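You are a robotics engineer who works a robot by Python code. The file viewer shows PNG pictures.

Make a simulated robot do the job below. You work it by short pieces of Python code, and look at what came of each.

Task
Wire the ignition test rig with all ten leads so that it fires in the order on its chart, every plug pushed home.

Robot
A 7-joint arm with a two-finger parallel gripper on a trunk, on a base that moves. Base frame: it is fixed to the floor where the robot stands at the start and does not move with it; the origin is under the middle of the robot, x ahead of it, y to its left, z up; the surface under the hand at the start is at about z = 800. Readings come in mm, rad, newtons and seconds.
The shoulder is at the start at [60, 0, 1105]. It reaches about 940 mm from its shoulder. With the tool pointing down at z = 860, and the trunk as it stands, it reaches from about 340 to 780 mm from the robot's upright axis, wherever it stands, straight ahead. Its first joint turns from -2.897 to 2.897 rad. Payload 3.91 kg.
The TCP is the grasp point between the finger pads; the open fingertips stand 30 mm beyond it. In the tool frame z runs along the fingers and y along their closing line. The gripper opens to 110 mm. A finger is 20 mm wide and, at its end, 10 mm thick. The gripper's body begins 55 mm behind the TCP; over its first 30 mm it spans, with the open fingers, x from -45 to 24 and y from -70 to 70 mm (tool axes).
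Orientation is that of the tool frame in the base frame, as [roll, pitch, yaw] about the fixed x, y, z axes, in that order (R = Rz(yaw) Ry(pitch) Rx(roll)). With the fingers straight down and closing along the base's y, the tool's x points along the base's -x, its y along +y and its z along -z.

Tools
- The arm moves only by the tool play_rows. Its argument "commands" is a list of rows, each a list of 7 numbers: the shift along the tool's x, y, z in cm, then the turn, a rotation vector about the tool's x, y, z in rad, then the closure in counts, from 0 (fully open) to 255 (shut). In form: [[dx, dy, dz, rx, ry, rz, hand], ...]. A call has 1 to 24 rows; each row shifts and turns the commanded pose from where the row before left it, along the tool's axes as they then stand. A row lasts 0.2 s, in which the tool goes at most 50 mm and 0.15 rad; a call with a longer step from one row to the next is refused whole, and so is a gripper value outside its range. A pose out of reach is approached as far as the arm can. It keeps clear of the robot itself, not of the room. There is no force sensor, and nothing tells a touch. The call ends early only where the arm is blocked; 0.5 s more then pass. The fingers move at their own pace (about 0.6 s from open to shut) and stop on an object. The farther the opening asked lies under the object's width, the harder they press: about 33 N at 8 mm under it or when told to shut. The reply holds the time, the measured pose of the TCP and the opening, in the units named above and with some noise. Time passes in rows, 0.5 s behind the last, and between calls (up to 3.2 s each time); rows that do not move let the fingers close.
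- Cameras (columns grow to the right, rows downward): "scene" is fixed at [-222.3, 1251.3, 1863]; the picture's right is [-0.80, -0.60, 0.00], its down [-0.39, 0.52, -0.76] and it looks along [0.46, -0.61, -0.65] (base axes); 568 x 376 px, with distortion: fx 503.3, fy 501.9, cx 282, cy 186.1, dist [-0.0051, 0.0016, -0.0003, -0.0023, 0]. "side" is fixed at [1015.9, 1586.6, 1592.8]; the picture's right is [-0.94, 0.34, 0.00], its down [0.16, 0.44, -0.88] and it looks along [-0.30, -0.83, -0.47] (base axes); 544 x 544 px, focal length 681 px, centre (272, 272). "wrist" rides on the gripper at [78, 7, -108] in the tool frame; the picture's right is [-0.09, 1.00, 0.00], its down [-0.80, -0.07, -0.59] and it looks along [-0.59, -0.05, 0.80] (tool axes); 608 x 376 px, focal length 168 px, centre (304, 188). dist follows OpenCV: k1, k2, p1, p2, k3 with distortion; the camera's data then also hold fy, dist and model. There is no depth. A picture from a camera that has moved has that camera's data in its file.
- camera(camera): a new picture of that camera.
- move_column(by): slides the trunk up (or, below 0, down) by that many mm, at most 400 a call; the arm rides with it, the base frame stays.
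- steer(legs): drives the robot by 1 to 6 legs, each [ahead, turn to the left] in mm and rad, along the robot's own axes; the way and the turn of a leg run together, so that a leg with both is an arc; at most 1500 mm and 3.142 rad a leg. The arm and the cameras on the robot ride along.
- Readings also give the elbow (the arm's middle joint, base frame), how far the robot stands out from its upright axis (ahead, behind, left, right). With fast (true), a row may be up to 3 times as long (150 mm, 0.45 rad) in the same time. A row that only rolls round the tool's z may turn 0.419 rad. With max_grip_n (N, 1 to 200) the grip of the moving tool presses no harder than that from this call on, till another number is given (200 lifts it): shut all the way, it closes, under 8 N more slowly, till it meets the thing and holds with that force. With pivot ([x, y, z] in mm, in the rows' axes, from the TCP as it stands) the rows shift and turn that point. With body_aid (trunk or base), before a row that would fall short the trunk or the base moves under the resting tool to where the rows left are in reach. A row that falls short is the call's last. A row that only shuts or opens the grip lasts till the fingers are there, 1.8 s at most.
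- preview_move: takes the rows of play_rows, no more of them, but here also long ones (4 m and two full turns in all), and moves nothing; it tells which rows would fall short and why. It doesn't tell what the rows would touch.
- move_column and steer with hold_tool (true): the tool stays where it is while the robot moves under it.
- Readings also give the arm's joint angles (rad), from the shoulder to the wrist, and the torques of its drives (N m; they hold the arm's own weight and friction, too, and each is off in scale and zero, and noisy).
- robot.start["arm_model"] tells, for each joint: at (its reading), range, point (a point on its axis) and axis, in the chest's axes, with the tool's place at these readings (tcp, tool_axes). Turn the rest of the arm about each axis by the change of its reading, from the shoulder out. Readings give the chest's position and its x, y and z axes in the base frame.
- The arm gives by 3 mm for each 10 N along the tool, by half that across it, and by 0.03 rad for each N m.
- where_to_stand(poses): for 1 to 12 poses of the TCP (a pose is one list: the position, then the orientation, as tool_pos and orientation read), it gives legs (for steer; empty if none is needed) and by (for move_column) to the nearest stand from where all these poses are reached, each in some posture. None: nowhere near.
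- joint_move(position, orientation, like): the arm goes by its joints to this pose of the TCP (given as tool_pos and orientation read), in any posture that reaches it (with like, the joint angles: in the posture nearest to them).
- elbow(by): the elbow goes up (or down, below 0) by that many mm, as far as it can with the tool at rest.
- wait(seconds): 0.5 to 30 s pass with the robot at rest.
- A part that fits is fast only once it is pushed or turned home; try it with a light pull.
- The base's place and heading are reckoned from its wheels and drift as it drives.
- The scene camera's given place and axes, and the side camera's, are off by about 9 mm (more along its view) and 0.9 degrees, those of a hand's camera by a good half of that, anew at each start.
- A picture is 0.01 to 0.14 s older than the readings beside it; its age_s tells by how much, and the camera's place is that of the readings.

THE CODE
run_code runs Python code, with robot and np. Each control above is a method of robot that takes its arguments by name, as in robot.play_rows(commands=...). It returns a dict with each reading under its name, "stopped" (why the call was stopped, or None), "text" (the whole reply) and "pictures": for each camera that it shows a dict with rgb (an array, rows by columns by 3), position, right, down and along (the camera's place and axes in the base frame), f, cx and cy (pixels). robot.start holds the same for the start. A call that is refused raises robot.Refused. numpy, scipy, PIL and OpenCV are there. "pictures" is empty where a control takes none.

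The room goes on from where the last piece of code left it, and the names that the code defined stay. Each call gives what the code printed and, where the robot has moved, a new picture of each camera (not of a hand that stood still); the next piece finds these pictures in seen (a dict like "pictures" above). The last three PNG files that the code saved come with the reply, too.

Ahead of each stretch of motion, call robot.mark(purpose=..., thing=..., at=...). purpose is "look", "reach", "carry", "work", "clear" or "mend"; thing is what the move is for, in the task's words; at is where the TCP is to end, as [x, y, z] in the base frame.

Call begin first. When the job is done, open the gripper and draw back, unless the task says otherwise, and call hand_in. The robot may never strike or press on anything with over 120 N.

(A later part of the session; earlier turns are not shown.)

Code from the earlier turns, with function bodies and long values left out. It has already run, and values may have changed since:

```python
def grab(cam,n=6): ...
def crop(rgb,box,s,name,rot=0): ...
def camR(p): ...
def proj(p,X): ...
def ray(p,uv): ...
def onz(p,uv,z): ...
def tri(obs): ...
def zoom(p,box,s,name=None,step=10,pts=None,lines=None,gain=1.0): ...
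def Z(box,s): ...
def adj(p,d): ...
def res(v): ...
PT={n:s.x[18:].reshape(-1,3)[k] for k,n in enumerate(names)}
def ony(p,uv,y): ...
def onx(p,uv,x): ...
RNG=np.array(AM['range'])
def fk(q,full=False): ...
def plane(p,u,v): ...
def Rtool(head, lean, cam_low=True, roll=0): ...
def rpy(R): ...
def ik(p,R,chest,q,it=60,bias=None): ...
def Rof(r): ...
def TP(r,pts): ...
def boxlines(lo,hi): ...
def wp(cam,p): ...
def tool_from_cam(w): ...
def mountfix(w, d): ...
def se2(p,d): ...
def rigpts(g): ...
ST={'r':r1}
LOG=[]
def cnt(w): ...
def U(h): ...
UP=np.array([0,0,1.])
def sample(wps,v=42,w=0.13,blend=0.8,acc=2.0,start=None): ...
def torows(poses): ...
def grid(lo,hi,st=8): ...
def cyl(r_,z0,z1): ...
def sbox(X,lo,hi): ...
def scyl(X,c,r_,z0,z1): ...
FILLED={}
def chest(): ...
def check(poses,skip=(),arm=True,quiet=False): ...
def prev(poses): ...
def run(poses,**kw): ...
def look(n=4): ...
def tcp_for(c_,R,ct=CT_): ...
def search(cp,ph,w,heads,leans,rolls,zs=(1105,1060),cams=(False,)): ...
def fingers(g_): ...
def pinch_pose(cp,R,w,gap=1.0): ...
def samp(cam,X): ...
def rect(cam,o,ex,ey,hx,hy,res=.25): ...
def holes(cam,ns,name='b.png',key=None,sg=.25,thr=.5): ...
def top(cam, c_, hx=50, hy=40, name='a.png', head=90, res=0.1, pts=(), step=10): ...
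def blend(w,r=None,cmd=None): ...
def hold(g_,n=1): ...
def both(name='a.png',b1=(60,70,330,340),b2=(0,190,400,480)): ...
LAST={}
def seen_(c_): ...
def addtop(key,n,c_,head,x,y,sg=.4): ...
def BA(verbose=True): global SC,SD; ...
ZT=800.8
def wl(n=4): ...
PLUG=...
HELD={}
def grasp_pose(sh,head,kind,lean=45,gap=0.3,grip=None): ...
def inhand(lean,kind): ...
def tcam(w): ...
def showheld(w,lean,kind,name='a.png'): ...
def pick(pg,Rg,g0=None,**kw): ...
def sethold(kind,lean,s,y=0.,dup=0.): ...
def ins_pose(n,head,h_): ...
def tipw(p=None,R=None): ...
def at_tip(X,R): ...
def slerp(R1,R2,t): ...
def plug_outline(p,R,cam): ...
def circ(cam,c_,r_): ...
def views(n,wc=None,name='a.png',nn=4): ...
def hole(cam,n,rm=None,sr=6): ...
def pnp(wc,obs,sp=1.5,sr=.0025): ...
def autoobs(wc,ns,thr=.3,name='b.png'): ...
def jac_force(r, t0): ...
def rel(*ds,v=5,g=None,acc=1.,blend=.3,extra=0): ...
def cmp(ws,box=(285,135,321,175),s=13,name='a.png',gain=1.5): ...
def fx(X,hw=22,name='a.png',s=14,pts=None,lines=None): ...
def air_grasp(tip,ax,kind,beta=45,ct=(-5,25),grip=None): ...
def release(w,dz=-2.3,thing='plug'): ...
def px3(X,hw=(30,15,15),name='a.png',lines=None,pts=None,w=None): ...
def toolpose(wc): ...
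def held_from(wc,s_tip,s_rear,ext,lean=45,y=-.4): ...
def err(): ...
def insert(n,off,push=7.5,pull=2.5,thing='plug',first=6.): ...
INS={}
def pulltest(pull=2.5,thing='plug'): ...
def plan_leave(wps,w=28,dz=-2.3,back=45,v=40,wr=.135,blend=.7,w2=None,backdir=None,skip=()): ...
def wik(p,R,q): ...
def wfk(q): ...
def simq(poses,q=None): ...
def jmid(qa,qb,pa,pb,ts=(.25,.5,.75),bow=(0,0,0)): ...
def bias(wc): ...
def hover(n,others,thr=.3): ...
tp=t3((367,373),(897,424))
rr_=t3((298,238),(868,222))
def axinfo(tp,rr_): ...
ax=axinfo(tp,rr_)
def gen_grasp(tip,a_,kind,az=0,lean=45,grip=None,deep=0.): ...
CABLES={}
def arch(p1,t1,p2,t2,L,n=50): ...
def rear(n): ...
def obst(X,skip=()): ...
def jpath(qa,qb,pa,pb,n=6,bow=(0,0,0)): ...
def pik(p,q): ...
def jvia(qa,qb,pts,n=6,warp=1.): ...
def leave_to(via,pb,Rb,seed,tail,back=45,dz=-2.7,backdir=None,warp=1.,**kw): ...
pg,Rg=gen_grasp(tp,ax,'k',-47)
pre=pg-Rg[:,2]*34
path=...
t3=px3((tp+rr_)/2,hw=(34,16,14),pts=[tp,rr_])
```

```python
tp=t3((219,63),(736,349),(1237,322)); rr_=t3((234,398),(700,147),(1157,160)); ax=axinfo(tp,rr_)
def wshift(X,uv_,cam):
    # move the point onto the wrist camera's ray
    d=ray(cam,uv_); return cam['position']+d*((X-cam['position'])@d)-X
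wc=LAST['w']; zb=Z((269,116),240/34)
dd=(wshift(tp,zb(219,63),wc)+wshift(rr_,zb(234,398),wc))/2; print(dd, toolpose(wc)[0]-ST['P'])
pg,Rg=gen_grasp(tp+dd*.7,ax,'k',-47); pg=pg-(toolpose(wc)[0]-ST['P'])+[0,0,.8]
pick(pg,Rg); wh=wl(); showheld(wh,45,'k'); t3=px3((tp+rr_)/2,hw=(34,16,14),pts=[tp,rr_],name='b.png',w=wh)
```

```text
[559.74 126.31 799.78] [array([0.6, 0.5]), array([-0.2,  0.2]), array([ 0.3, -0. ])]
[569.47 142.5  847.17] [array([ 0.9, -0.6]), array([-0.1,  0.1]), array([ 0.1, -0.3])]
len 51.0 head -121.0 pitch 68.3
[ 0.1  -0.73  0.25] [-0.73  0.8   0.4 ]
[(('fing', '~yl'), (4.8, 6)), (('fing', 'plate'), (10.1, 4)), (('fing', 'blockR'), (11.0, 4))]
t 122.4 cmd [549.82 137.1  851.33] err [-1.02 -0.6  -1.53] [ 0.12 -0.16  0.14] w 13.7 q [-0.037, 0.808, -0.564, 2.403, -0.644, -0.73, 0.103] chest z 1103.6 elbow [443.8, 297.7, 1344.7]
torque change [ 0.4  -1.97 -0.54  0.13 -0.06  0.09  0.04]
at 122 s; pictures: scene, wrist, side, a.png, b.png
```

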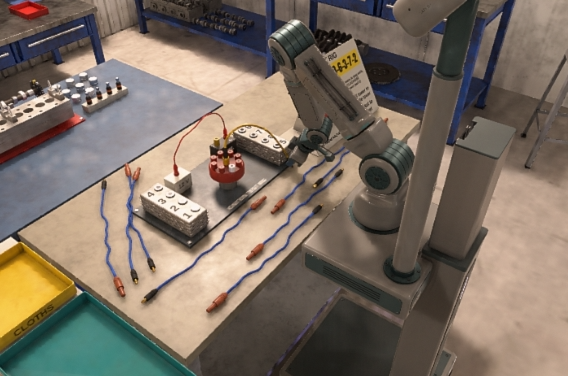

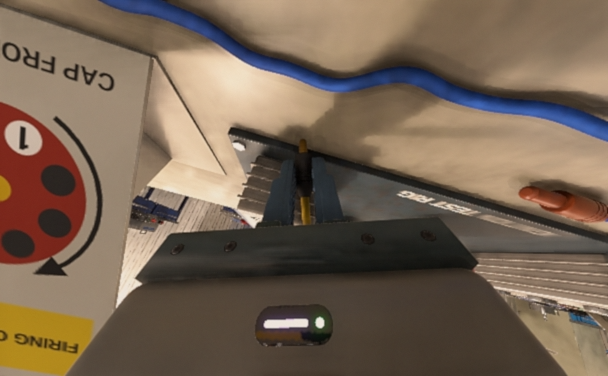

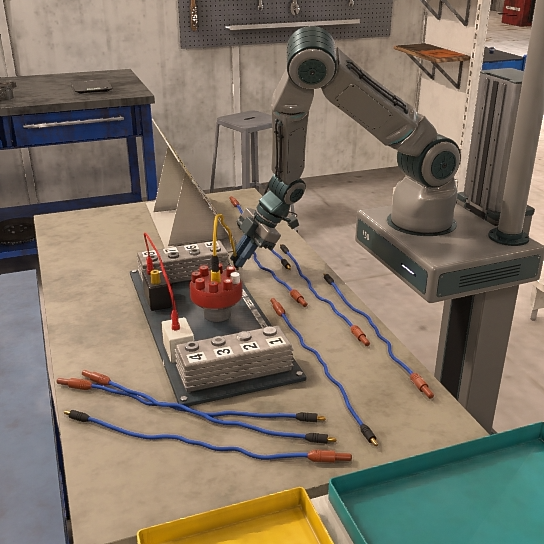

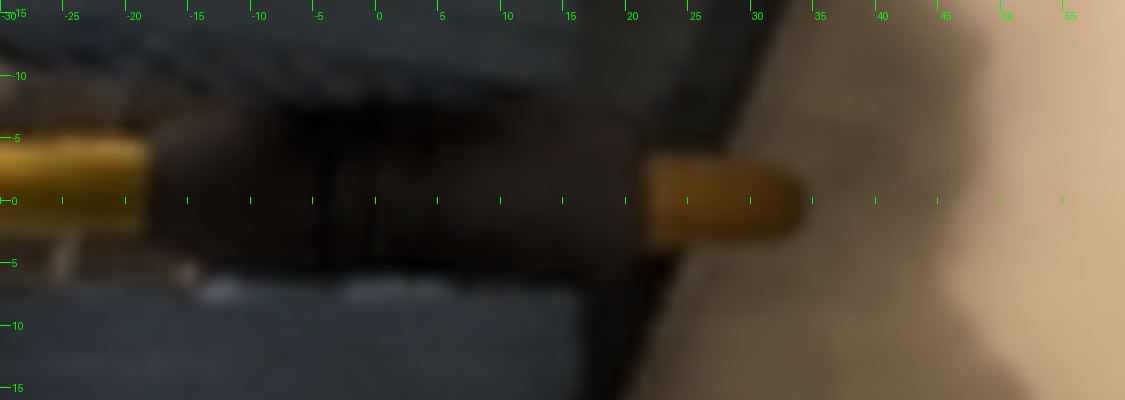

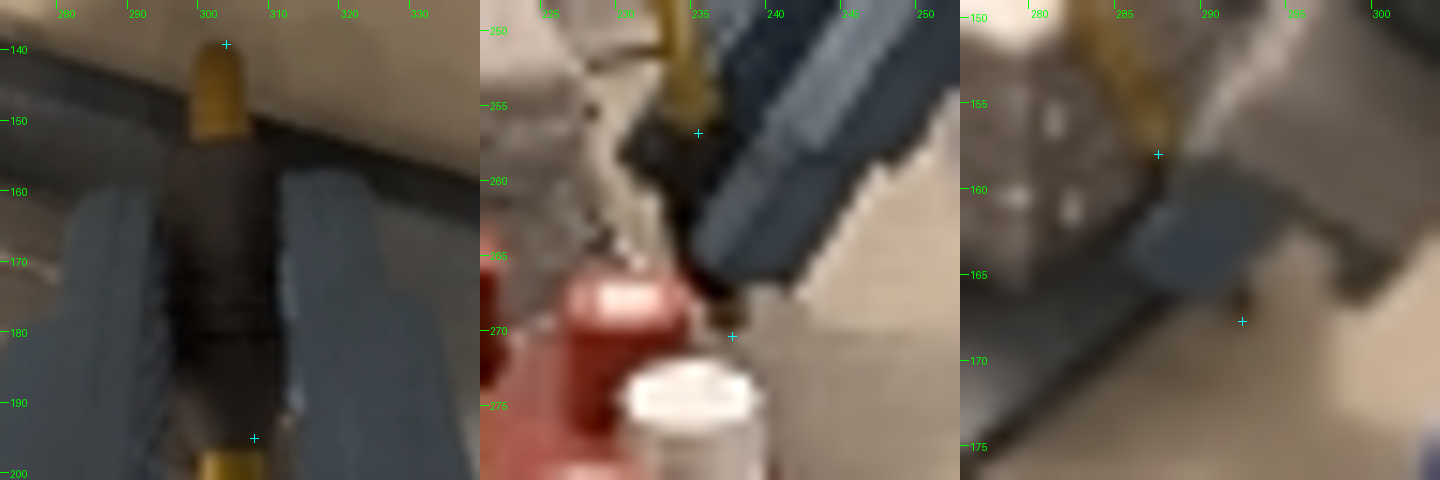

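```python
sethold('k',45,34.8,-.1); del CABLES['yl']
ph,Rh=ins_pose('CT',22,10); p0=ST['P'].copy(); R0_=ST['R'].copy()
Ra=slerp(R0_,Rh,.35); Rb=slerp(R0_,Rh,.85)
wps=[(at_tip([556,135,850],slerp(R0_,Rh,.05)),slerp(R0_,Rh,.05),255),(at_tip([590,165,920],Ra),Ra,255),(at_tip([720,222,945],Rb),Rb,255),(ph+[-8,-3,22],Rh,255),(ph,Rh,255,.4)]
path=sample(wps,v=30,w=.11,blend=.7); w_=check(path)
if w_[0][1][0]>8:
    robot.mark(purpose="carry",thing="yellow lead's other plug to the coil's tower",at=[round(x) for x in ph])
    run(path+path[-1:]); off=hover('CT',['W7','W8','T5','T4'])
```

```text
16 rows; nearest [(('fing', '~red'), (4.7, 14)), (('fing', 'blockR'), (14.4, 0)), (('fing', 'plate'), (17.7, 0)), (('fing', 'table'), (23.1, 0)), (('fing', 'plugCP'), (28.2, 15)), (('fing', 'W5'), (28.4, 2))]
 q end [ 0.08  0.71 -0.22  1.86 -1.32 -0.54  0.93  0.01  0.  ] 
 min [-0.05  0.41 -0.57  1.86 -1.38 -0.71  0.11  0.    0.  ] 
 max [ 0.09  0.78 -0.22  2.45 -0.66 -0.46  0.97  0.02  0.01]  max step [0.04 0.1  0.06 0.07 0.12 0.06 0.12]
at 122 s; pictures: none, as the robot has not moved
```

```python
wps=[(at_tip([556,135,850],slerp(R0_,Rh,.05)),slerp(R0_,Rh,.05),255),(at_tip([590,165,920],Ra),Ra,255),(at_tip([715,222,928],Rb),Rb,255),(ph+[-16,-4,8],Rh,255),(ph,Rh,255,.4)]
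path=sample(wps,v=30,w=.11,blend=.7); w_=check(path)
if w_[0][1][0]>8:
    robot.mark(purpose="carry",thing="yellow lead's other plug to the coil's tower",at=[round(x) for x in ph])
    run(path+path[-1:]); off=hover('CT',['W7','W8','T5','T4'])
```

```text
15 rows; nearest [(('fing', '~red'), (5.6, 14)), (('fing', 'blockR'), (14.4, 0)), (('fing', 'plate'), (17.8, 0)), (('fing', 'table'), (23.2, 0)), (('fing', 'plugCP'), (28.2, 14)), (('fing', 'W5'), (28.4, 1))]
 q end [ 0.08  0.71 -0.22  1.86 -1.32 -0.54  0.93  0.01  0.  ] 
 min [-0.05  0.42 -0.57  1.86 -1.32 -0.71  0.11  0.    0.  ] 
 max [ 0.09  0.78 -0.22  2.45 -0.66 -0.47  0.93  0.02  0.01]  max step [0.04 0.1  0.05 0.07 0.12 0.06 0.12]
at 122 s; pictures: none, as the robot has not moved
```

```python
ph,Rh=ins_pose('CT',10,10); Ra=slerp(R0_,Rh,.35); Rb=slerp(R0_,Rh,.85)
wps=[(at_tip([556,135,850],slerp(R0_,Rh,.05)),slerp(R0_,Rh,.05),255),(at_tip([590,160,920],Ra),Ra,255),(at_tip([715,222,930],Rb),Rb,255),(ph+[-16,-3,8],Rh,255),(ph,Rh,255,.4)]
path=sample(wps,v=30,w=.11,blend=.7); w_=check(path)
if w_[0][1][0]>7:
    robot.mark(purpose="carry",thing="yellow lead's other plug to the coil's tower",at=[round(x) for x in ph])
    run(path+path[-1:]); off=hover('CT',['W7','W8','T5','T4'])
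```

```text
15 rows; nearest [(('fing', '~red'), (9.2, 14)), (('fing', 'blockR'), (14.4, 0)), (('fing', 'plate'), (17.8, 0)), (('fing', 'table'), (23.2, 0)), (('fing', 'W5'), (28.5, 1)), (('fing', 'plugCP'), (29.0, 14))]
 q end [ 0.01  0.68 -0.22  1.91 -0.99 -0.4   0.81  0.01  0.  ] 
 min [-0.05  0.41 -0.57  1.91 -1.01 -0.71  0.11  0.    0.  ] 
 max [ 0.02  0.78 -0.22  2.45 -0.65 -0.4   0.81  0.02  0.  ]  max step [0.02 0.1  0.05 0.07 0.08 0.07 0.1 ]
t 125.9 cmd [766.99 249.75 956.15] err [-1.19  1.15 -0.25] [-0.28 -0.2   0.44] w 13.6 q [-0.003, 0.684, -0.237, 1.918, -0.981, -0.408, 0.806] chest z 1103.8 elbow [416.7, 296.1, 1374.9]
tip est [-0.87  0.74 10.19]
pnp shift [-0.82  0.37 -1.15  0.06  0.05 -0.01] sd [0.19 0.42 0.23] res {'CT': (-0.1, 0.1), 'W7': (0.0, 0.1), 'W8': (-0.0, -0.2), 'T5': (-0.1, 0.0), 'T4': (0.2, 0.0)}
tip off [-1.75  1.17  8.93] axis tilt [ 0.08 -0.11]
at 126 s; pictures: scene, wrist, side, a.png, b.png
```

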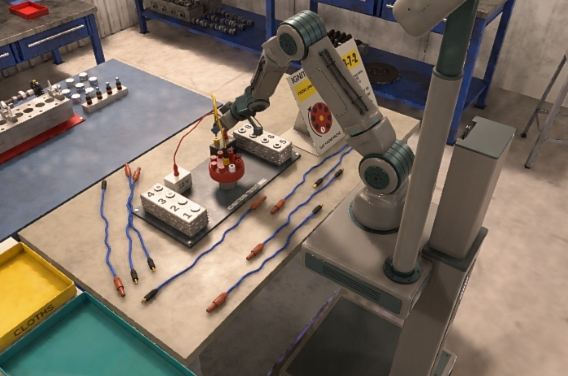

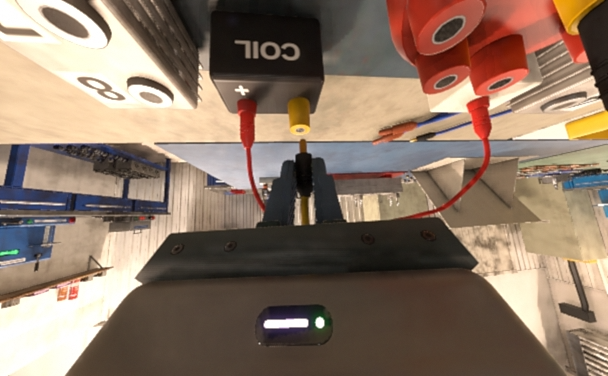

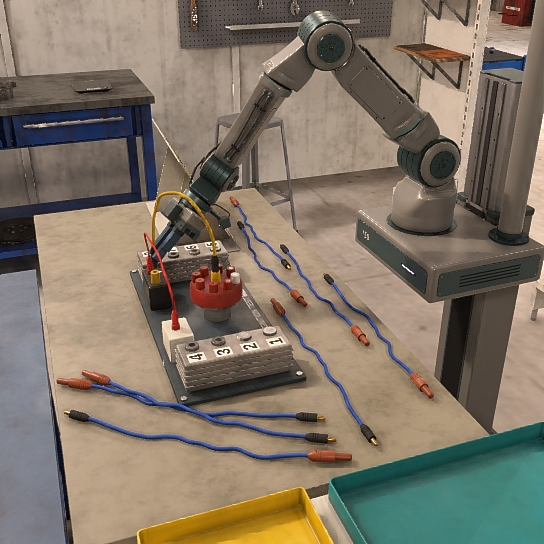

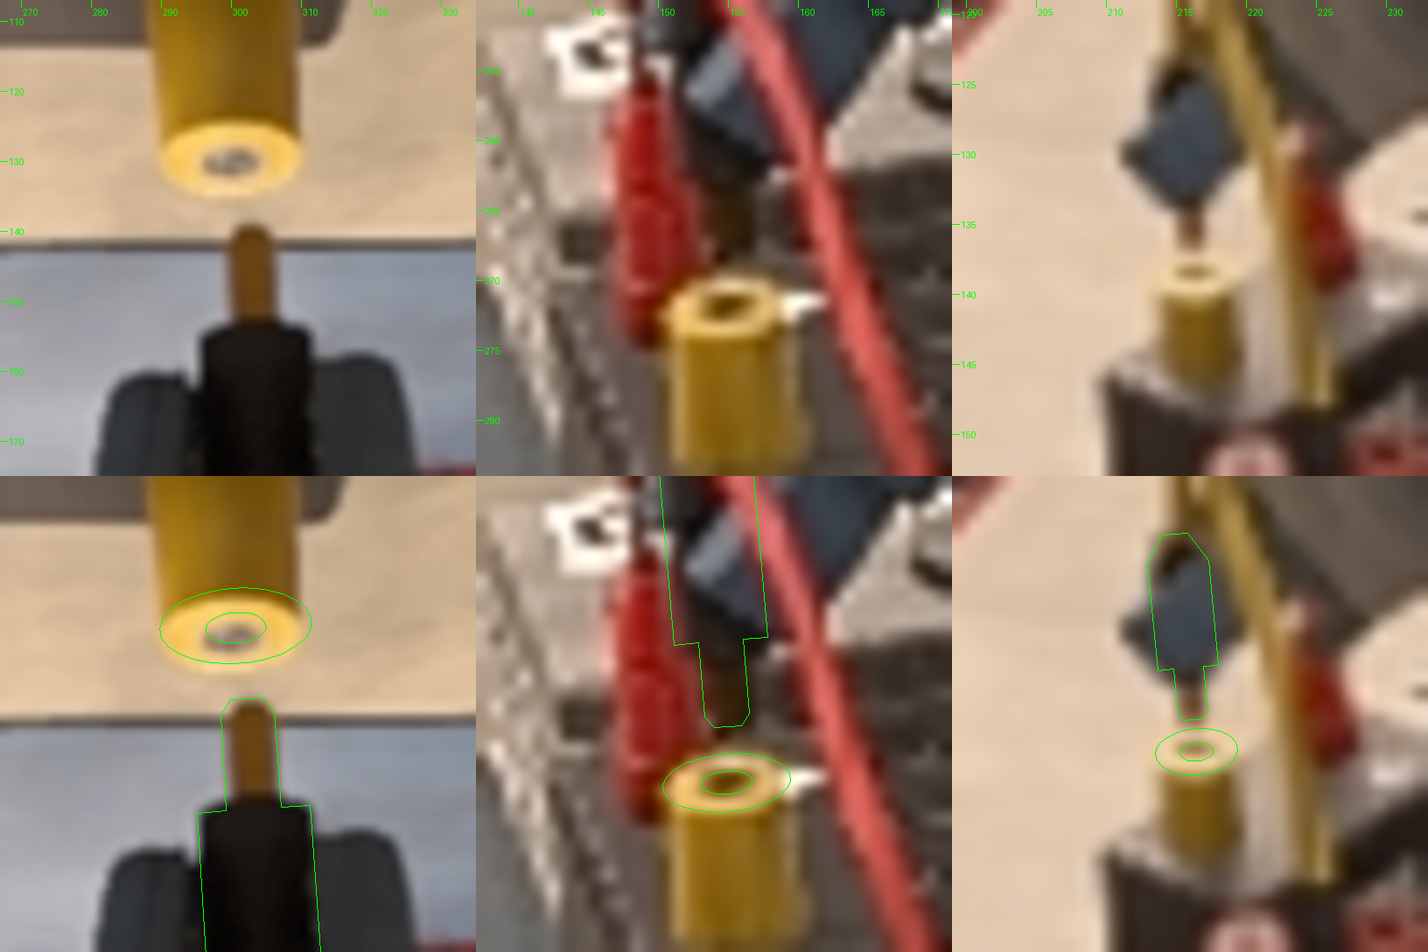

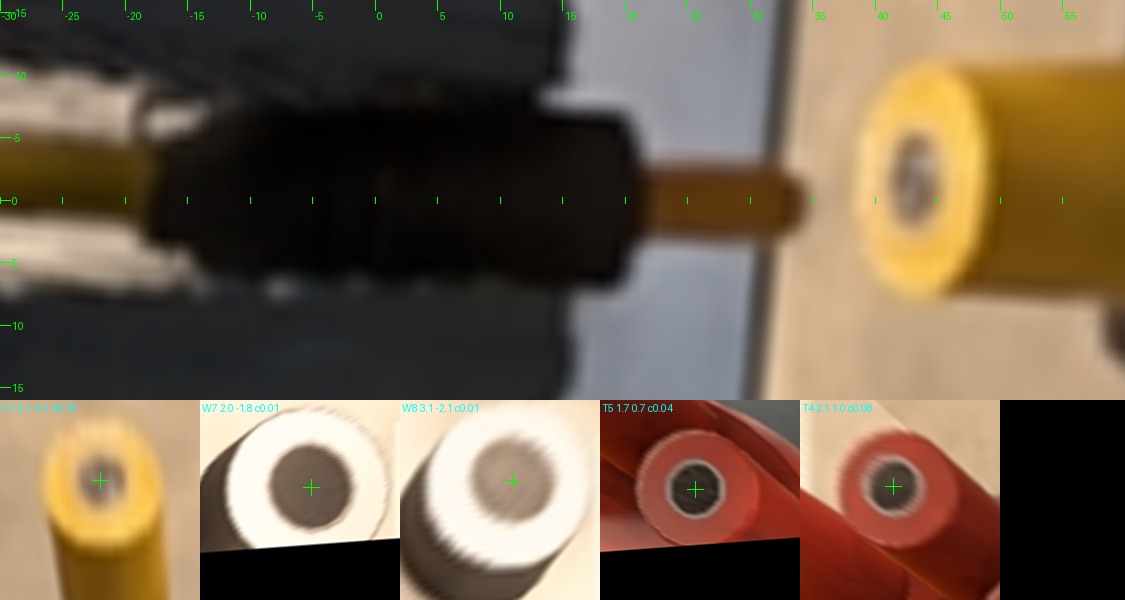

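```python
insert('CT',off+[0,.1,0],push=8.5,pull=3.0,thing="yellow plug in the coil's tower")
```

```text
t 127.4 cmd [768.75 248.49 941.21] err [-1.05  0.81  1.09] [-0.25 -0.31  0.33] w 13.6 q [-0.014, 0.724, -0.253, 1.908, -0.932, -0.438, 0.766] chest z 1103.9 elbow [426.0, 300.2, 1366.7]
entered: err change [ 0.15 -0.33  1.33] force [ 1.15 -0.25  2.91]
RESISTS at the mouth
at 127 s; pictures: scene, wrist, side
```

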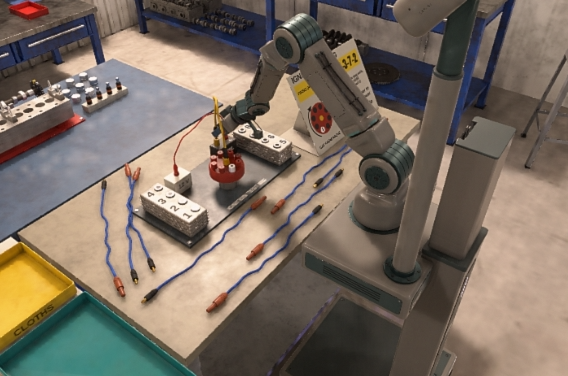

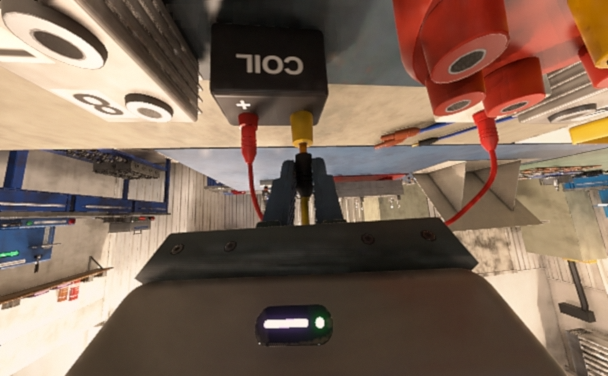

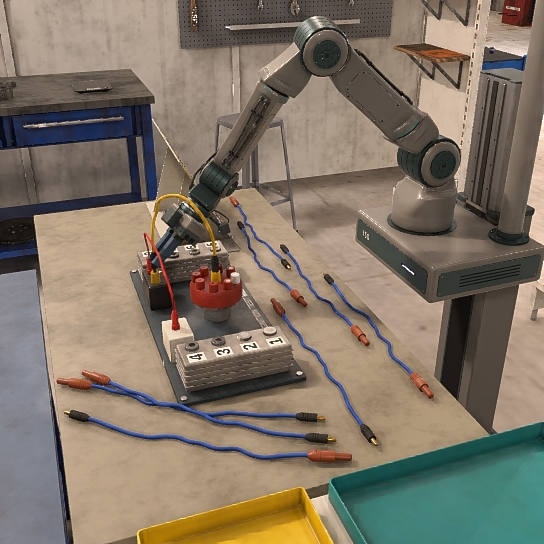

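```python
def press(push=8.5,pull=3.,thing='plug',first=6.):
    P_=PLUG[HELD['kind']]; hd=INS['hd']; INS['push']=push
    if not run(rel([0,0,-(P_['pin']-first),1.3 if P_['pin']<20 else 1.7],np.r_[hd[:2]*push*.25,-push,.8],v=4,extra=1)): return
    print('pressed: give',round(err()[2]-INS['base'],2),'force',jac_force(ST['r'],INS['t0'])); LAST['press']=wl(5)
    return pulltest(pull,thing)
def insert(n,off,push=8.5,pull=3.,thing='plug',first=6.):
    P_=PLUG[HELD['kind']]; off=np.array(off,float); hd=ST['R'][:,2]*[1,1,0]; hd/=np.linalg.norm(hd)
    robot.mark(purpose="work",thing="press %s home"%thing,at=[round(x) for x in ST['P']-off-[0,0,P_['pin']]])
    t0=np.array(ST['r']['joint torques']); e0=err(); d1=max(off[2]-4,0.5)
    if not run(rel([-off[0],-off[1],-d1],[0,0,-(off[2]-d1+first),.8],v=4)): return
    e1=err(); F=jac_force(ST['r'],t0); print('entered: err change',e1-e0,'force',F); LAST['in']=wl(3)
    INS.update(base=e0[2]-.3,t0=t0,hd=hd,e1=e1,push=push)
    if e1[2]-e0[2]>first-2.5 or F[2]>6.5: print('RESISTS at the mouth'); views(n); return False
    return press(push,pull,thing,first)
hd=U(10); INS.update(base=-.6,t0=np.array(LOG[-2][2]['joint torques']),hd=hd)
press(8.5,3.,"yellow plug in the coil's tower")
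```

```text
t 128.9 cmd [770.84 248.85 923.71] err [-3.24  0.45  6.89] [-0.06 -0.51 -0.03] w 13.6 q [-0.023, 0.752, -0.264, 1.902, -0.887, -0.457, 0.737] chest z 1104.4 elbow [432.3, 301.7, 1356.6]
pressed: give 7.49 force [-3.61  0.11 15.3 ]
t 130.0 cmd [768.75 248.49 934.2 ] err [-0.65  0.91 -3.3 ] [-0.06  0.19 -0.14] w 13.6 q [-0.012, 0.742, -0.251, 1.906, -0.913, -0.438, 0.754] chest z 1104.4 elbow [428.5, 302.9, 1360.1]
pull: hand rose 0.3 give -2.7 force [ 0.31  0.6  -5.32]
at 130 s; pictures: scene, wrist, side, a.png
```

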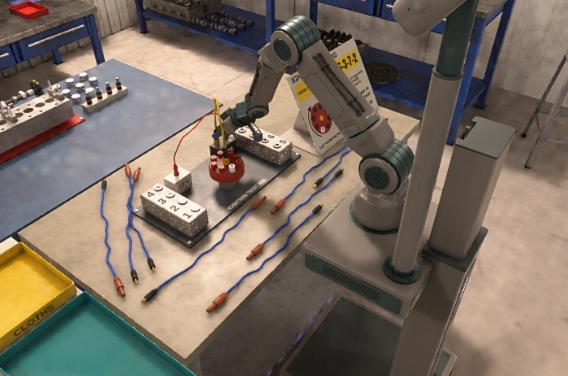

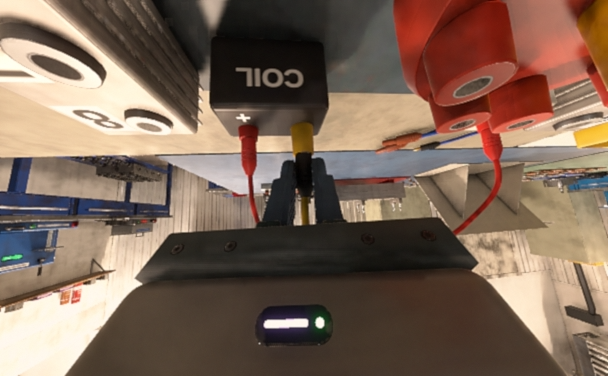

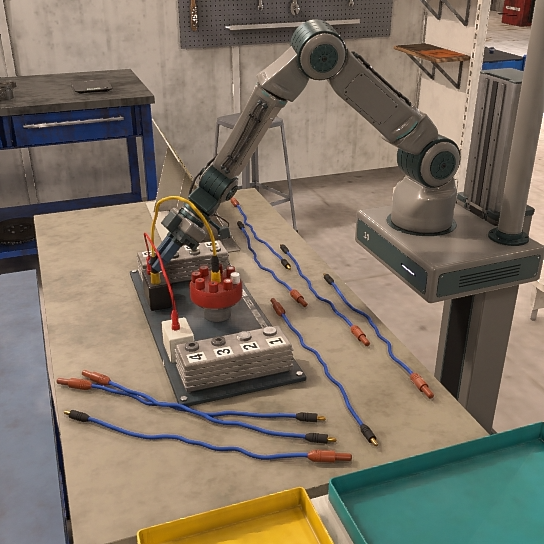

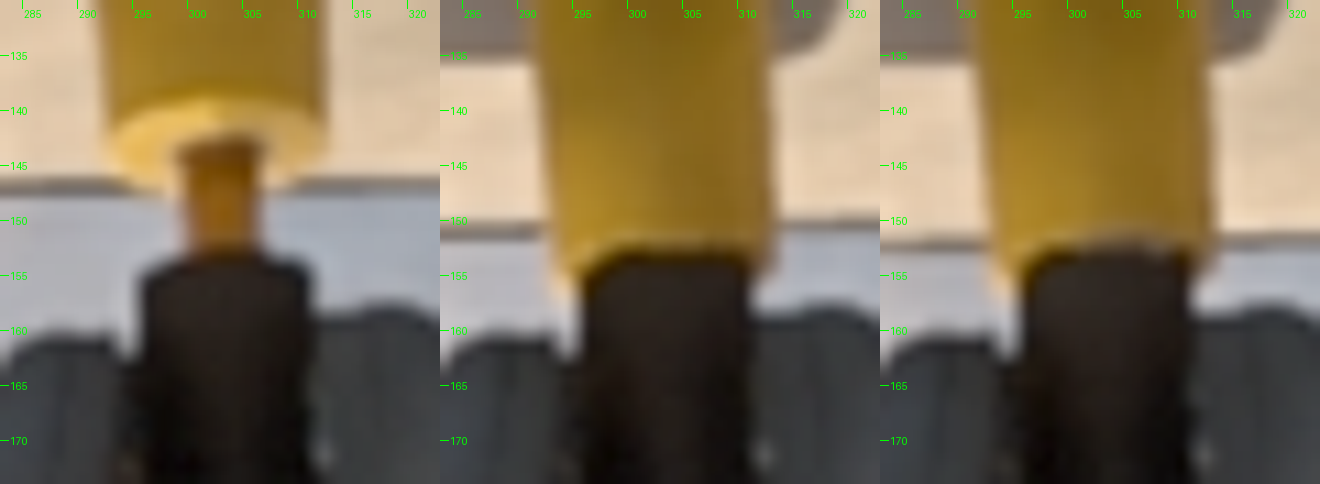

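```python
FILLED['CT']=(7.2,38); CABLES['yel']=arch(rear('TC'),UP,rear('CT'),UP,350)
sh=PT['Aot']+U(90)*28; hd=-90; pg,Rg=grasp_pose(sh,hd,'o'); pre=pg-Rg[:,2]*12+UP*24
path=leave_to([[620,215,1005],[530,290,950]],pre+[0,5,25],Rg,[-.5,.7,0,2.1,-1.3,.7,0],[(pre,Rg,.45)],w=26,w2=38); print(pg)
```

```text
qa [ 0.01  0.61 -0.25  2.01 -0.98 -0.43  0.78] qb [-0.44  0.78  0.08  2.01 -0.85  1.04 -0.31] 0.1
21 rows; nearest [(('fing', 'plugCT'), (4.4, 0)), (('fing', '~yel'), (9.5, 0)), (('fing', '~red'), (12.1, 0)), (('fing', 'CT'), (12.8, 0)), (('fing', 'plugCP'), (17.0, 0)), (('body', '~yel'), (21.5, 0))]
 q end [-0.19  0.88  0.38  2.   -1.06  1.17 -0.14  0.02  0.  ] 
 min [-0.19  0.32 -0.29  1.92 -1.22 -0.44 -0.16  0.    0.  ] 
 max [ 0.24  0.88  0.4   2.29 -0.92  1.18  0.76  0.07  0.03]  max step [0.2  0.08 0.26 0.07 0.13 0.18 0.13]
 after leaving [(('fing', 'plate'), (22.0, 17)), (('body', '~yel'), (32.1, 0)), (('fing', 'table'), (32.8, 17)), (('fing', 'cap'), (48.1, 13))]
[532.95 373.86 829.38]
at 130 s; pictures: none, as the robot has not moved
```

```python
release(26,dz=-2.7,thing="yellow plug in the coil's tower")
robot.mark(purpose="reach",thing="blue lead's orange plug, for well 8",at=[round(x) for x in pg])
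run(path)
wc=wl(); c0=np.r_[sh[:2],ZT+9]; top(wc,c0,56,22,'a.png',hd,.1,step=5);
```

```text
t 130.7 cmd [768.75 248.49 931.5 ] err [-0.75  1.41 -0.6 ] [-0.06  0.19 -0.14] w 25.8 q [-0.01, 0.745, -0.248, 1.901, -0.913, -0.438, 0.756] chest z 1103.8 elbow [431.8, 301.1, 1362.1]
t 135.3 cmd [532.95 382.34 861.87] err [-1.15  1.66 -3.27] [-0.03  0.15  0.07] w 37.9 q [-0.251, 0.876, 0.307, 2.0, -1.028, 1.131, -0.169] chest z 1103.9 elbow [445.5, 399.4, 1319.6]
at 135 s; pictures: scene, wrist, side, a.png
```

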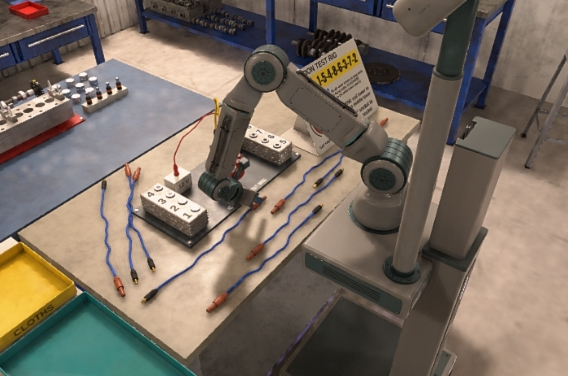

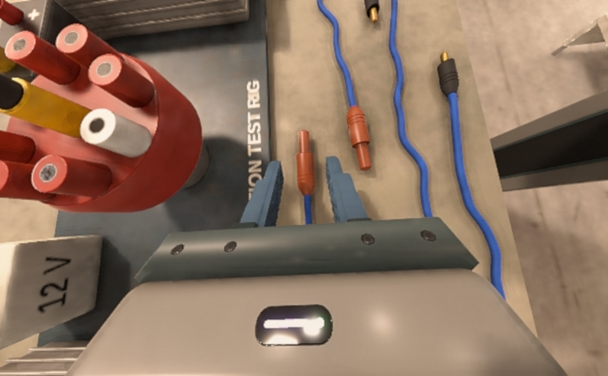

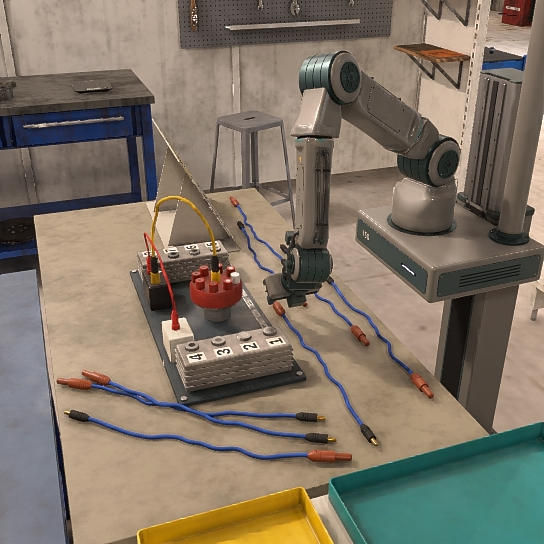

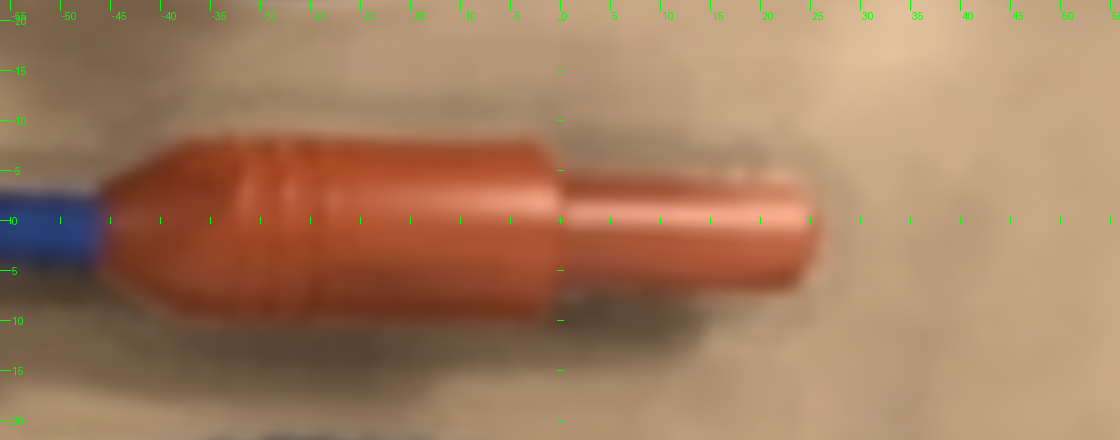

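```python
PLUG['o'].update(body=44.5,pin=27.3)
pg,Rg=grasp_pose(sh+U(hd)*-2.3+U(hd-90)*.9,hd-.5,'o',gap=1.0); pg-=bias(wc)
pick(pg,Rg); wh=wl(); showheld(wh,45,'o')
sethold('o',45,50.3,-.3)
def via(*items): return [(at_tip(X,R),R,255)+tuple(k) for X,R,*k in items]
ph,Rh=ins_pose('W8',12,10); p0=ST['P'].copy()
wps=[(p0+[-6,-20,40],Rtool(-91,42,False),255)]+via(([470,190,860],Rtool(-100,22,False)),([440,50,885],Rtool(75,15)),([560,75,905],Rtool(38,42)),([700,130,910],Rtool(15,45)))+[(ph+[-14,-2,12],Rh,255),(ph,Rh,255,.4)]
path=sample(wps,v=36,w=.125,blend=.7); w_=check(path)
```

```text
[(('fing', 'table'), (1.0, 4)), (('fing', 'plate'), (7.3, 4)), (('body', 'plate'), (25.4, 6))]
t 137.0 cmd [533.38 375.37 830.08] err [-1.28  1.33 -2.48] [-0.15 -0.02 -0.06] w 17.1 q [-0.26, 0.948, 0.278, 1.981, -1.061, 1.093, -0.124] chest z 1103.9 elbow [460.3, 402.2, 1297.1]
torque change [ 0.34 -0.44 -0.03  0.6   0.1   0.1  -0.05]
26 rows; nearest [(('fing', 'table'), (8.2, 0)), (('body', 'chart'), (15.3, 20)), (('fing', 'plate'), (21.3, 0)), (('body', 'plate'), (33.5, 0)), (('fing', 'chart'), (37.4, 18)), (('body', 'cap'), (40.8, 1))]
 q end [ 0.96  0.87  0.73  1.82  0.45 -0.02 -1.25  0.03  0.  ] 
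 min [-0.24  0.43  0.28  1.82 -1.06 -0.02 -1.77  0.    0.  ] 
 max [ 1.61  0.92  0.99  2.4   0.45  1.08 -0.14  0.03  0.01]  max step [0.29 0.09 0.14 0.09 0.19 0.12 0.33]
at 137 s; pictures: scene, wrist, side, a.png
```

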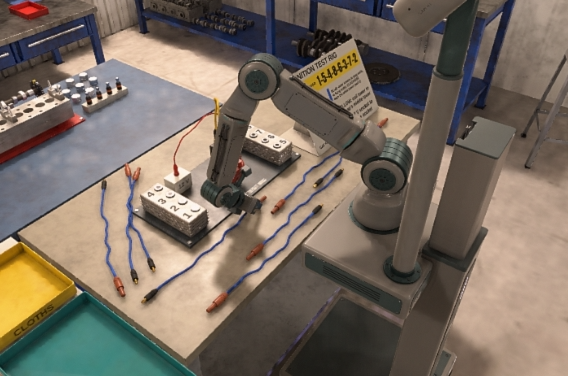

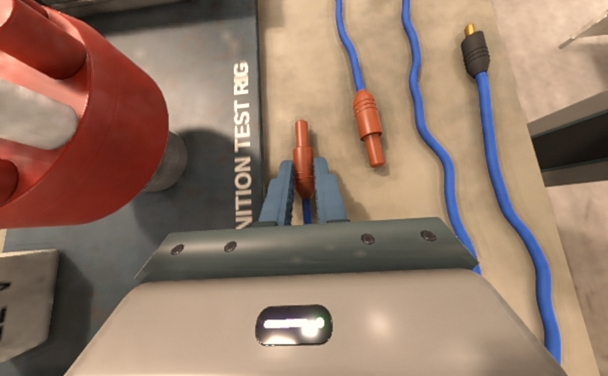

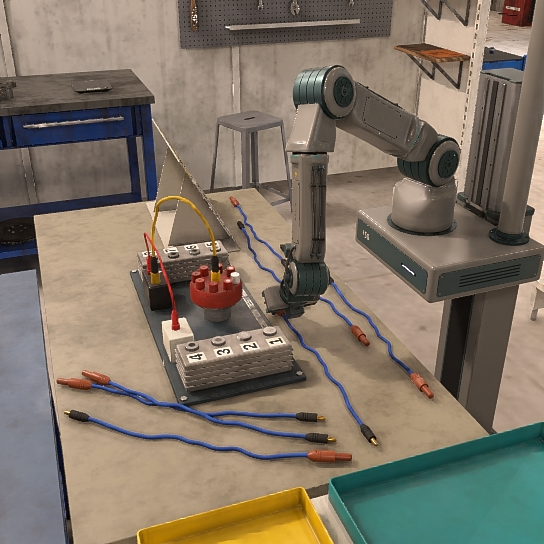

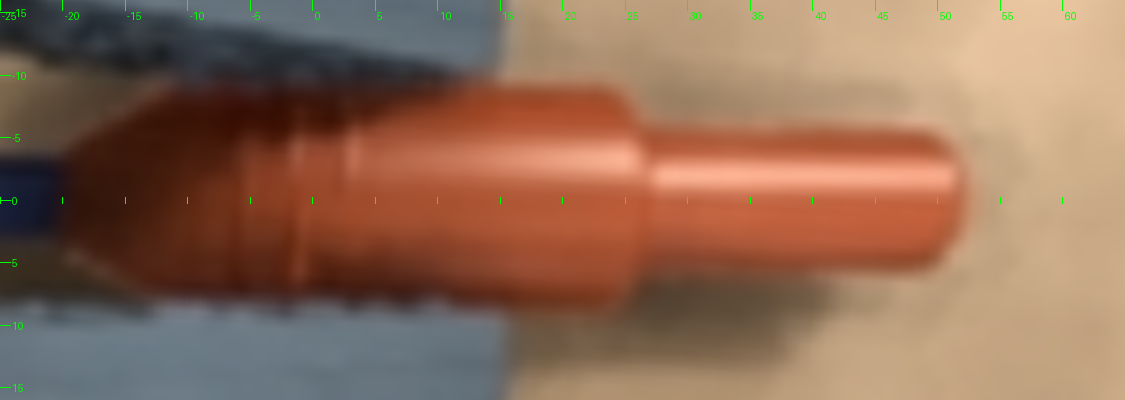

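```python
sethold('o',45,51.3,-.1); ph,Rh=ins_pose('W8',10,10)
wps=[(p0+[-6,-20,40],Rtool(-91,42,False),255)]+via(([470,190,860],Rtool(-100,22,False)),([440,50,885],Rtool(72,15)),([565,95,905],Rtool(30,42)),([700,140,910],Rtool(10,45)))+[(ph+[-14,0,12],Rh,255),(ph,Rh,255,.4)]
path=sample(wps,v=36,w=.125,blend=.7); w_=check(path)
if w_[1][1][0]>18:
    robot.mark(purpose="carry",thing="blue lead's orange plug to well 8",at=[round(x) for x in ph])
    run(path+path[-1:]); off=hover('W8',['W7','W6','CT'])
```

```text
26 rows; nearest [(('fing', 'table'), (8.3, 0)), (('fing', 'plate'), (21.3, 0)), (('body', 'chart'), (32.0, 20)), (('body', 'plate'), (33.7, 0)), (('body', 'cap'), (40.9, 1)), (('body', 'table'), (44.6, 0))]
 q end [ 0.95  0.86  0.73  1.83  0.49 -0.05 -1.25  0.03  0.  ] 
 min [-0.24  0.43  0.28  1.83 -1.06 -0.09 -1.72  0.    0.  ] 
 max [ 1.61  0.92  1.01  2.4   0.49  1.08 -0.14  0.03  0.01]  max step [0.29 0.09 0.14 0.09 0.2  0.12 0.32]
t 143.1 cmd [755.4  132.96 951.9 ] err [-1.8   0.04 -0.9 ] [-0.15 -0.   -0.03] w 17.1 q [0.953, 0.864, 0.73, 1.841, 0.468, -0.061, -1.23] chest z 1105.8 elbow [353.5, 66.7, 1331.2]
tip est [-0.96 -0.1  10.14]
pnp shift [-1.07  0.28 -1.23  0.    0.04  0.  ] sd [0.94 0.43 0.91] res {'W8': (-0.0, -0.0), 'W7': (0.1, -0.0)}
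tip off [-2.09  0.18  8.82] axis tilt [-0.05 -0.1 ]
at 143 s; pictures: scene, wrist, side, a.png, b.png
```

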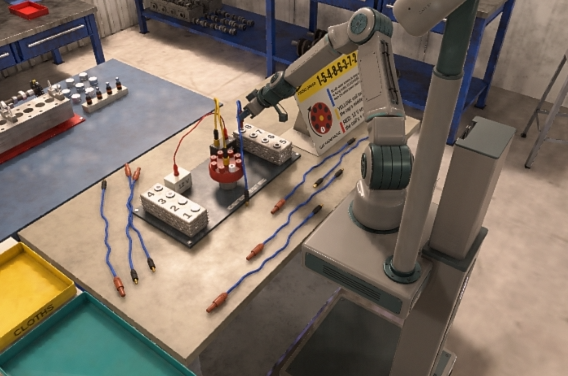

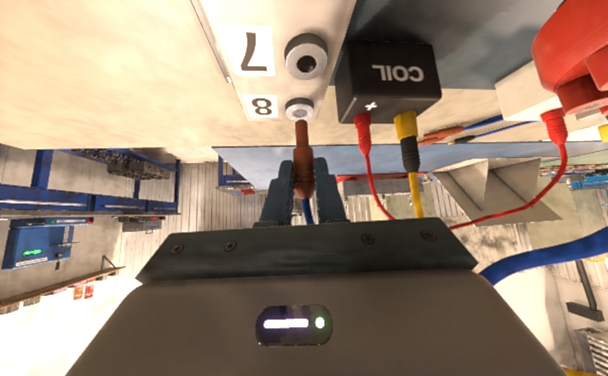

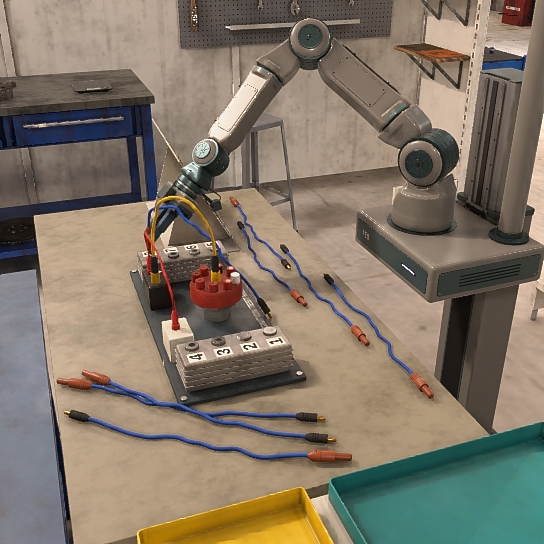

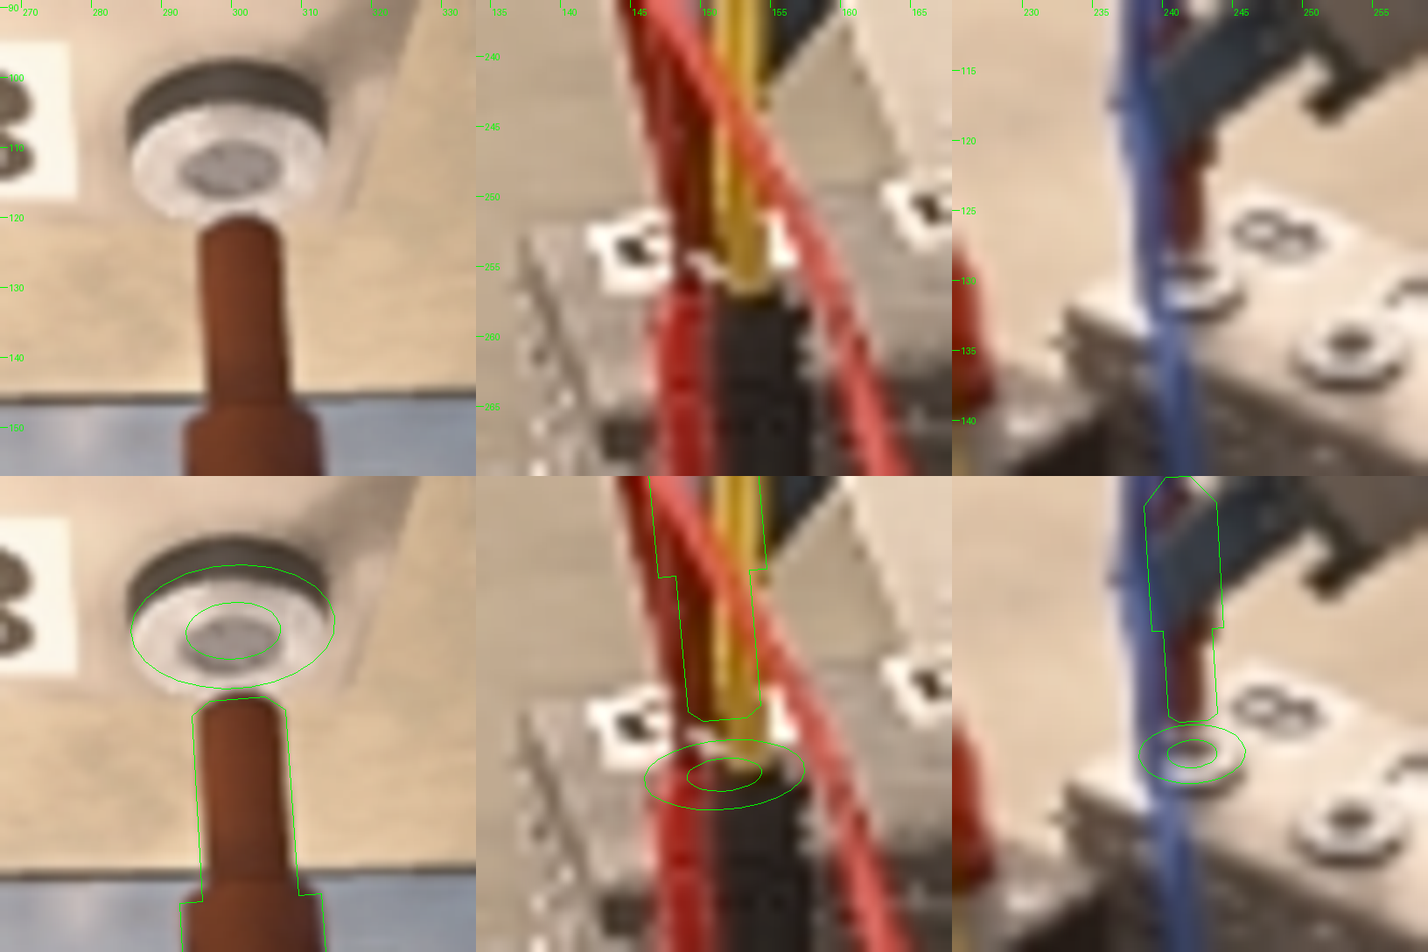

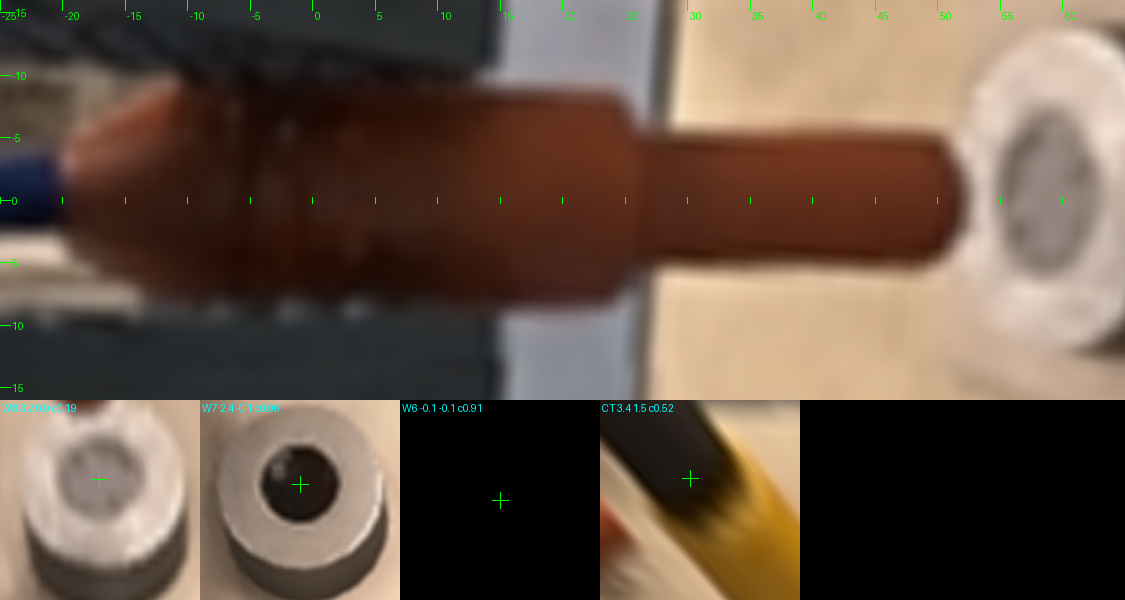

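```python
insert('W8',off,push=9,pull=3.0,thing="orange plug in well 8",first=7)
t3=fx([575,385,835],hw=26,s=12,name='b.png')
```

```text
t 144.7 cmd [757.49 132.78 936.08] err [-2.49 -0.58 -2.08] [0.03 0.44 0.22] w 17.1 q [0.951, 0.904, 0.726, 1.833, 0.449, -0.079, -1.236] chest z 1105.6 elbow [358.3, 63.4, 1316.4]
entered: err change [-0.69 -0.62 -1.18] force [-1.36  0.4  -2.01]
t 146.4 cmd [759.71 133.17 906.78] err [-5.11 -0.27  8.12] [-0.2  -0.42 -0.04] w 17.1 q [0.976, 0.974, 0.764, 1.827, 0.489, -0.133, -1.333] chest z 1105.4 elbow [360.4, 46.5, 1293.6]
pressed: give 9.32 force [-6.25 -0.84 16.35]
t 147.9 cmd [757.49 132.78 919.1 ] err [-2.09  0.02 -2.8 ] [-0.1   0.18  0.11] w 17.1 q [0.965, 0.956, 0.747, 1.829, 0.497, -0.117, -1.323] chest z 1103.9 elbow [361.7, 52.5, 1301.0]
pull: hand rose 1.4 give -1.6 force [ 0.18 -0.56 -9.27]
at 148 s; pictures: scene, wrist, side, a.png, b.png
```

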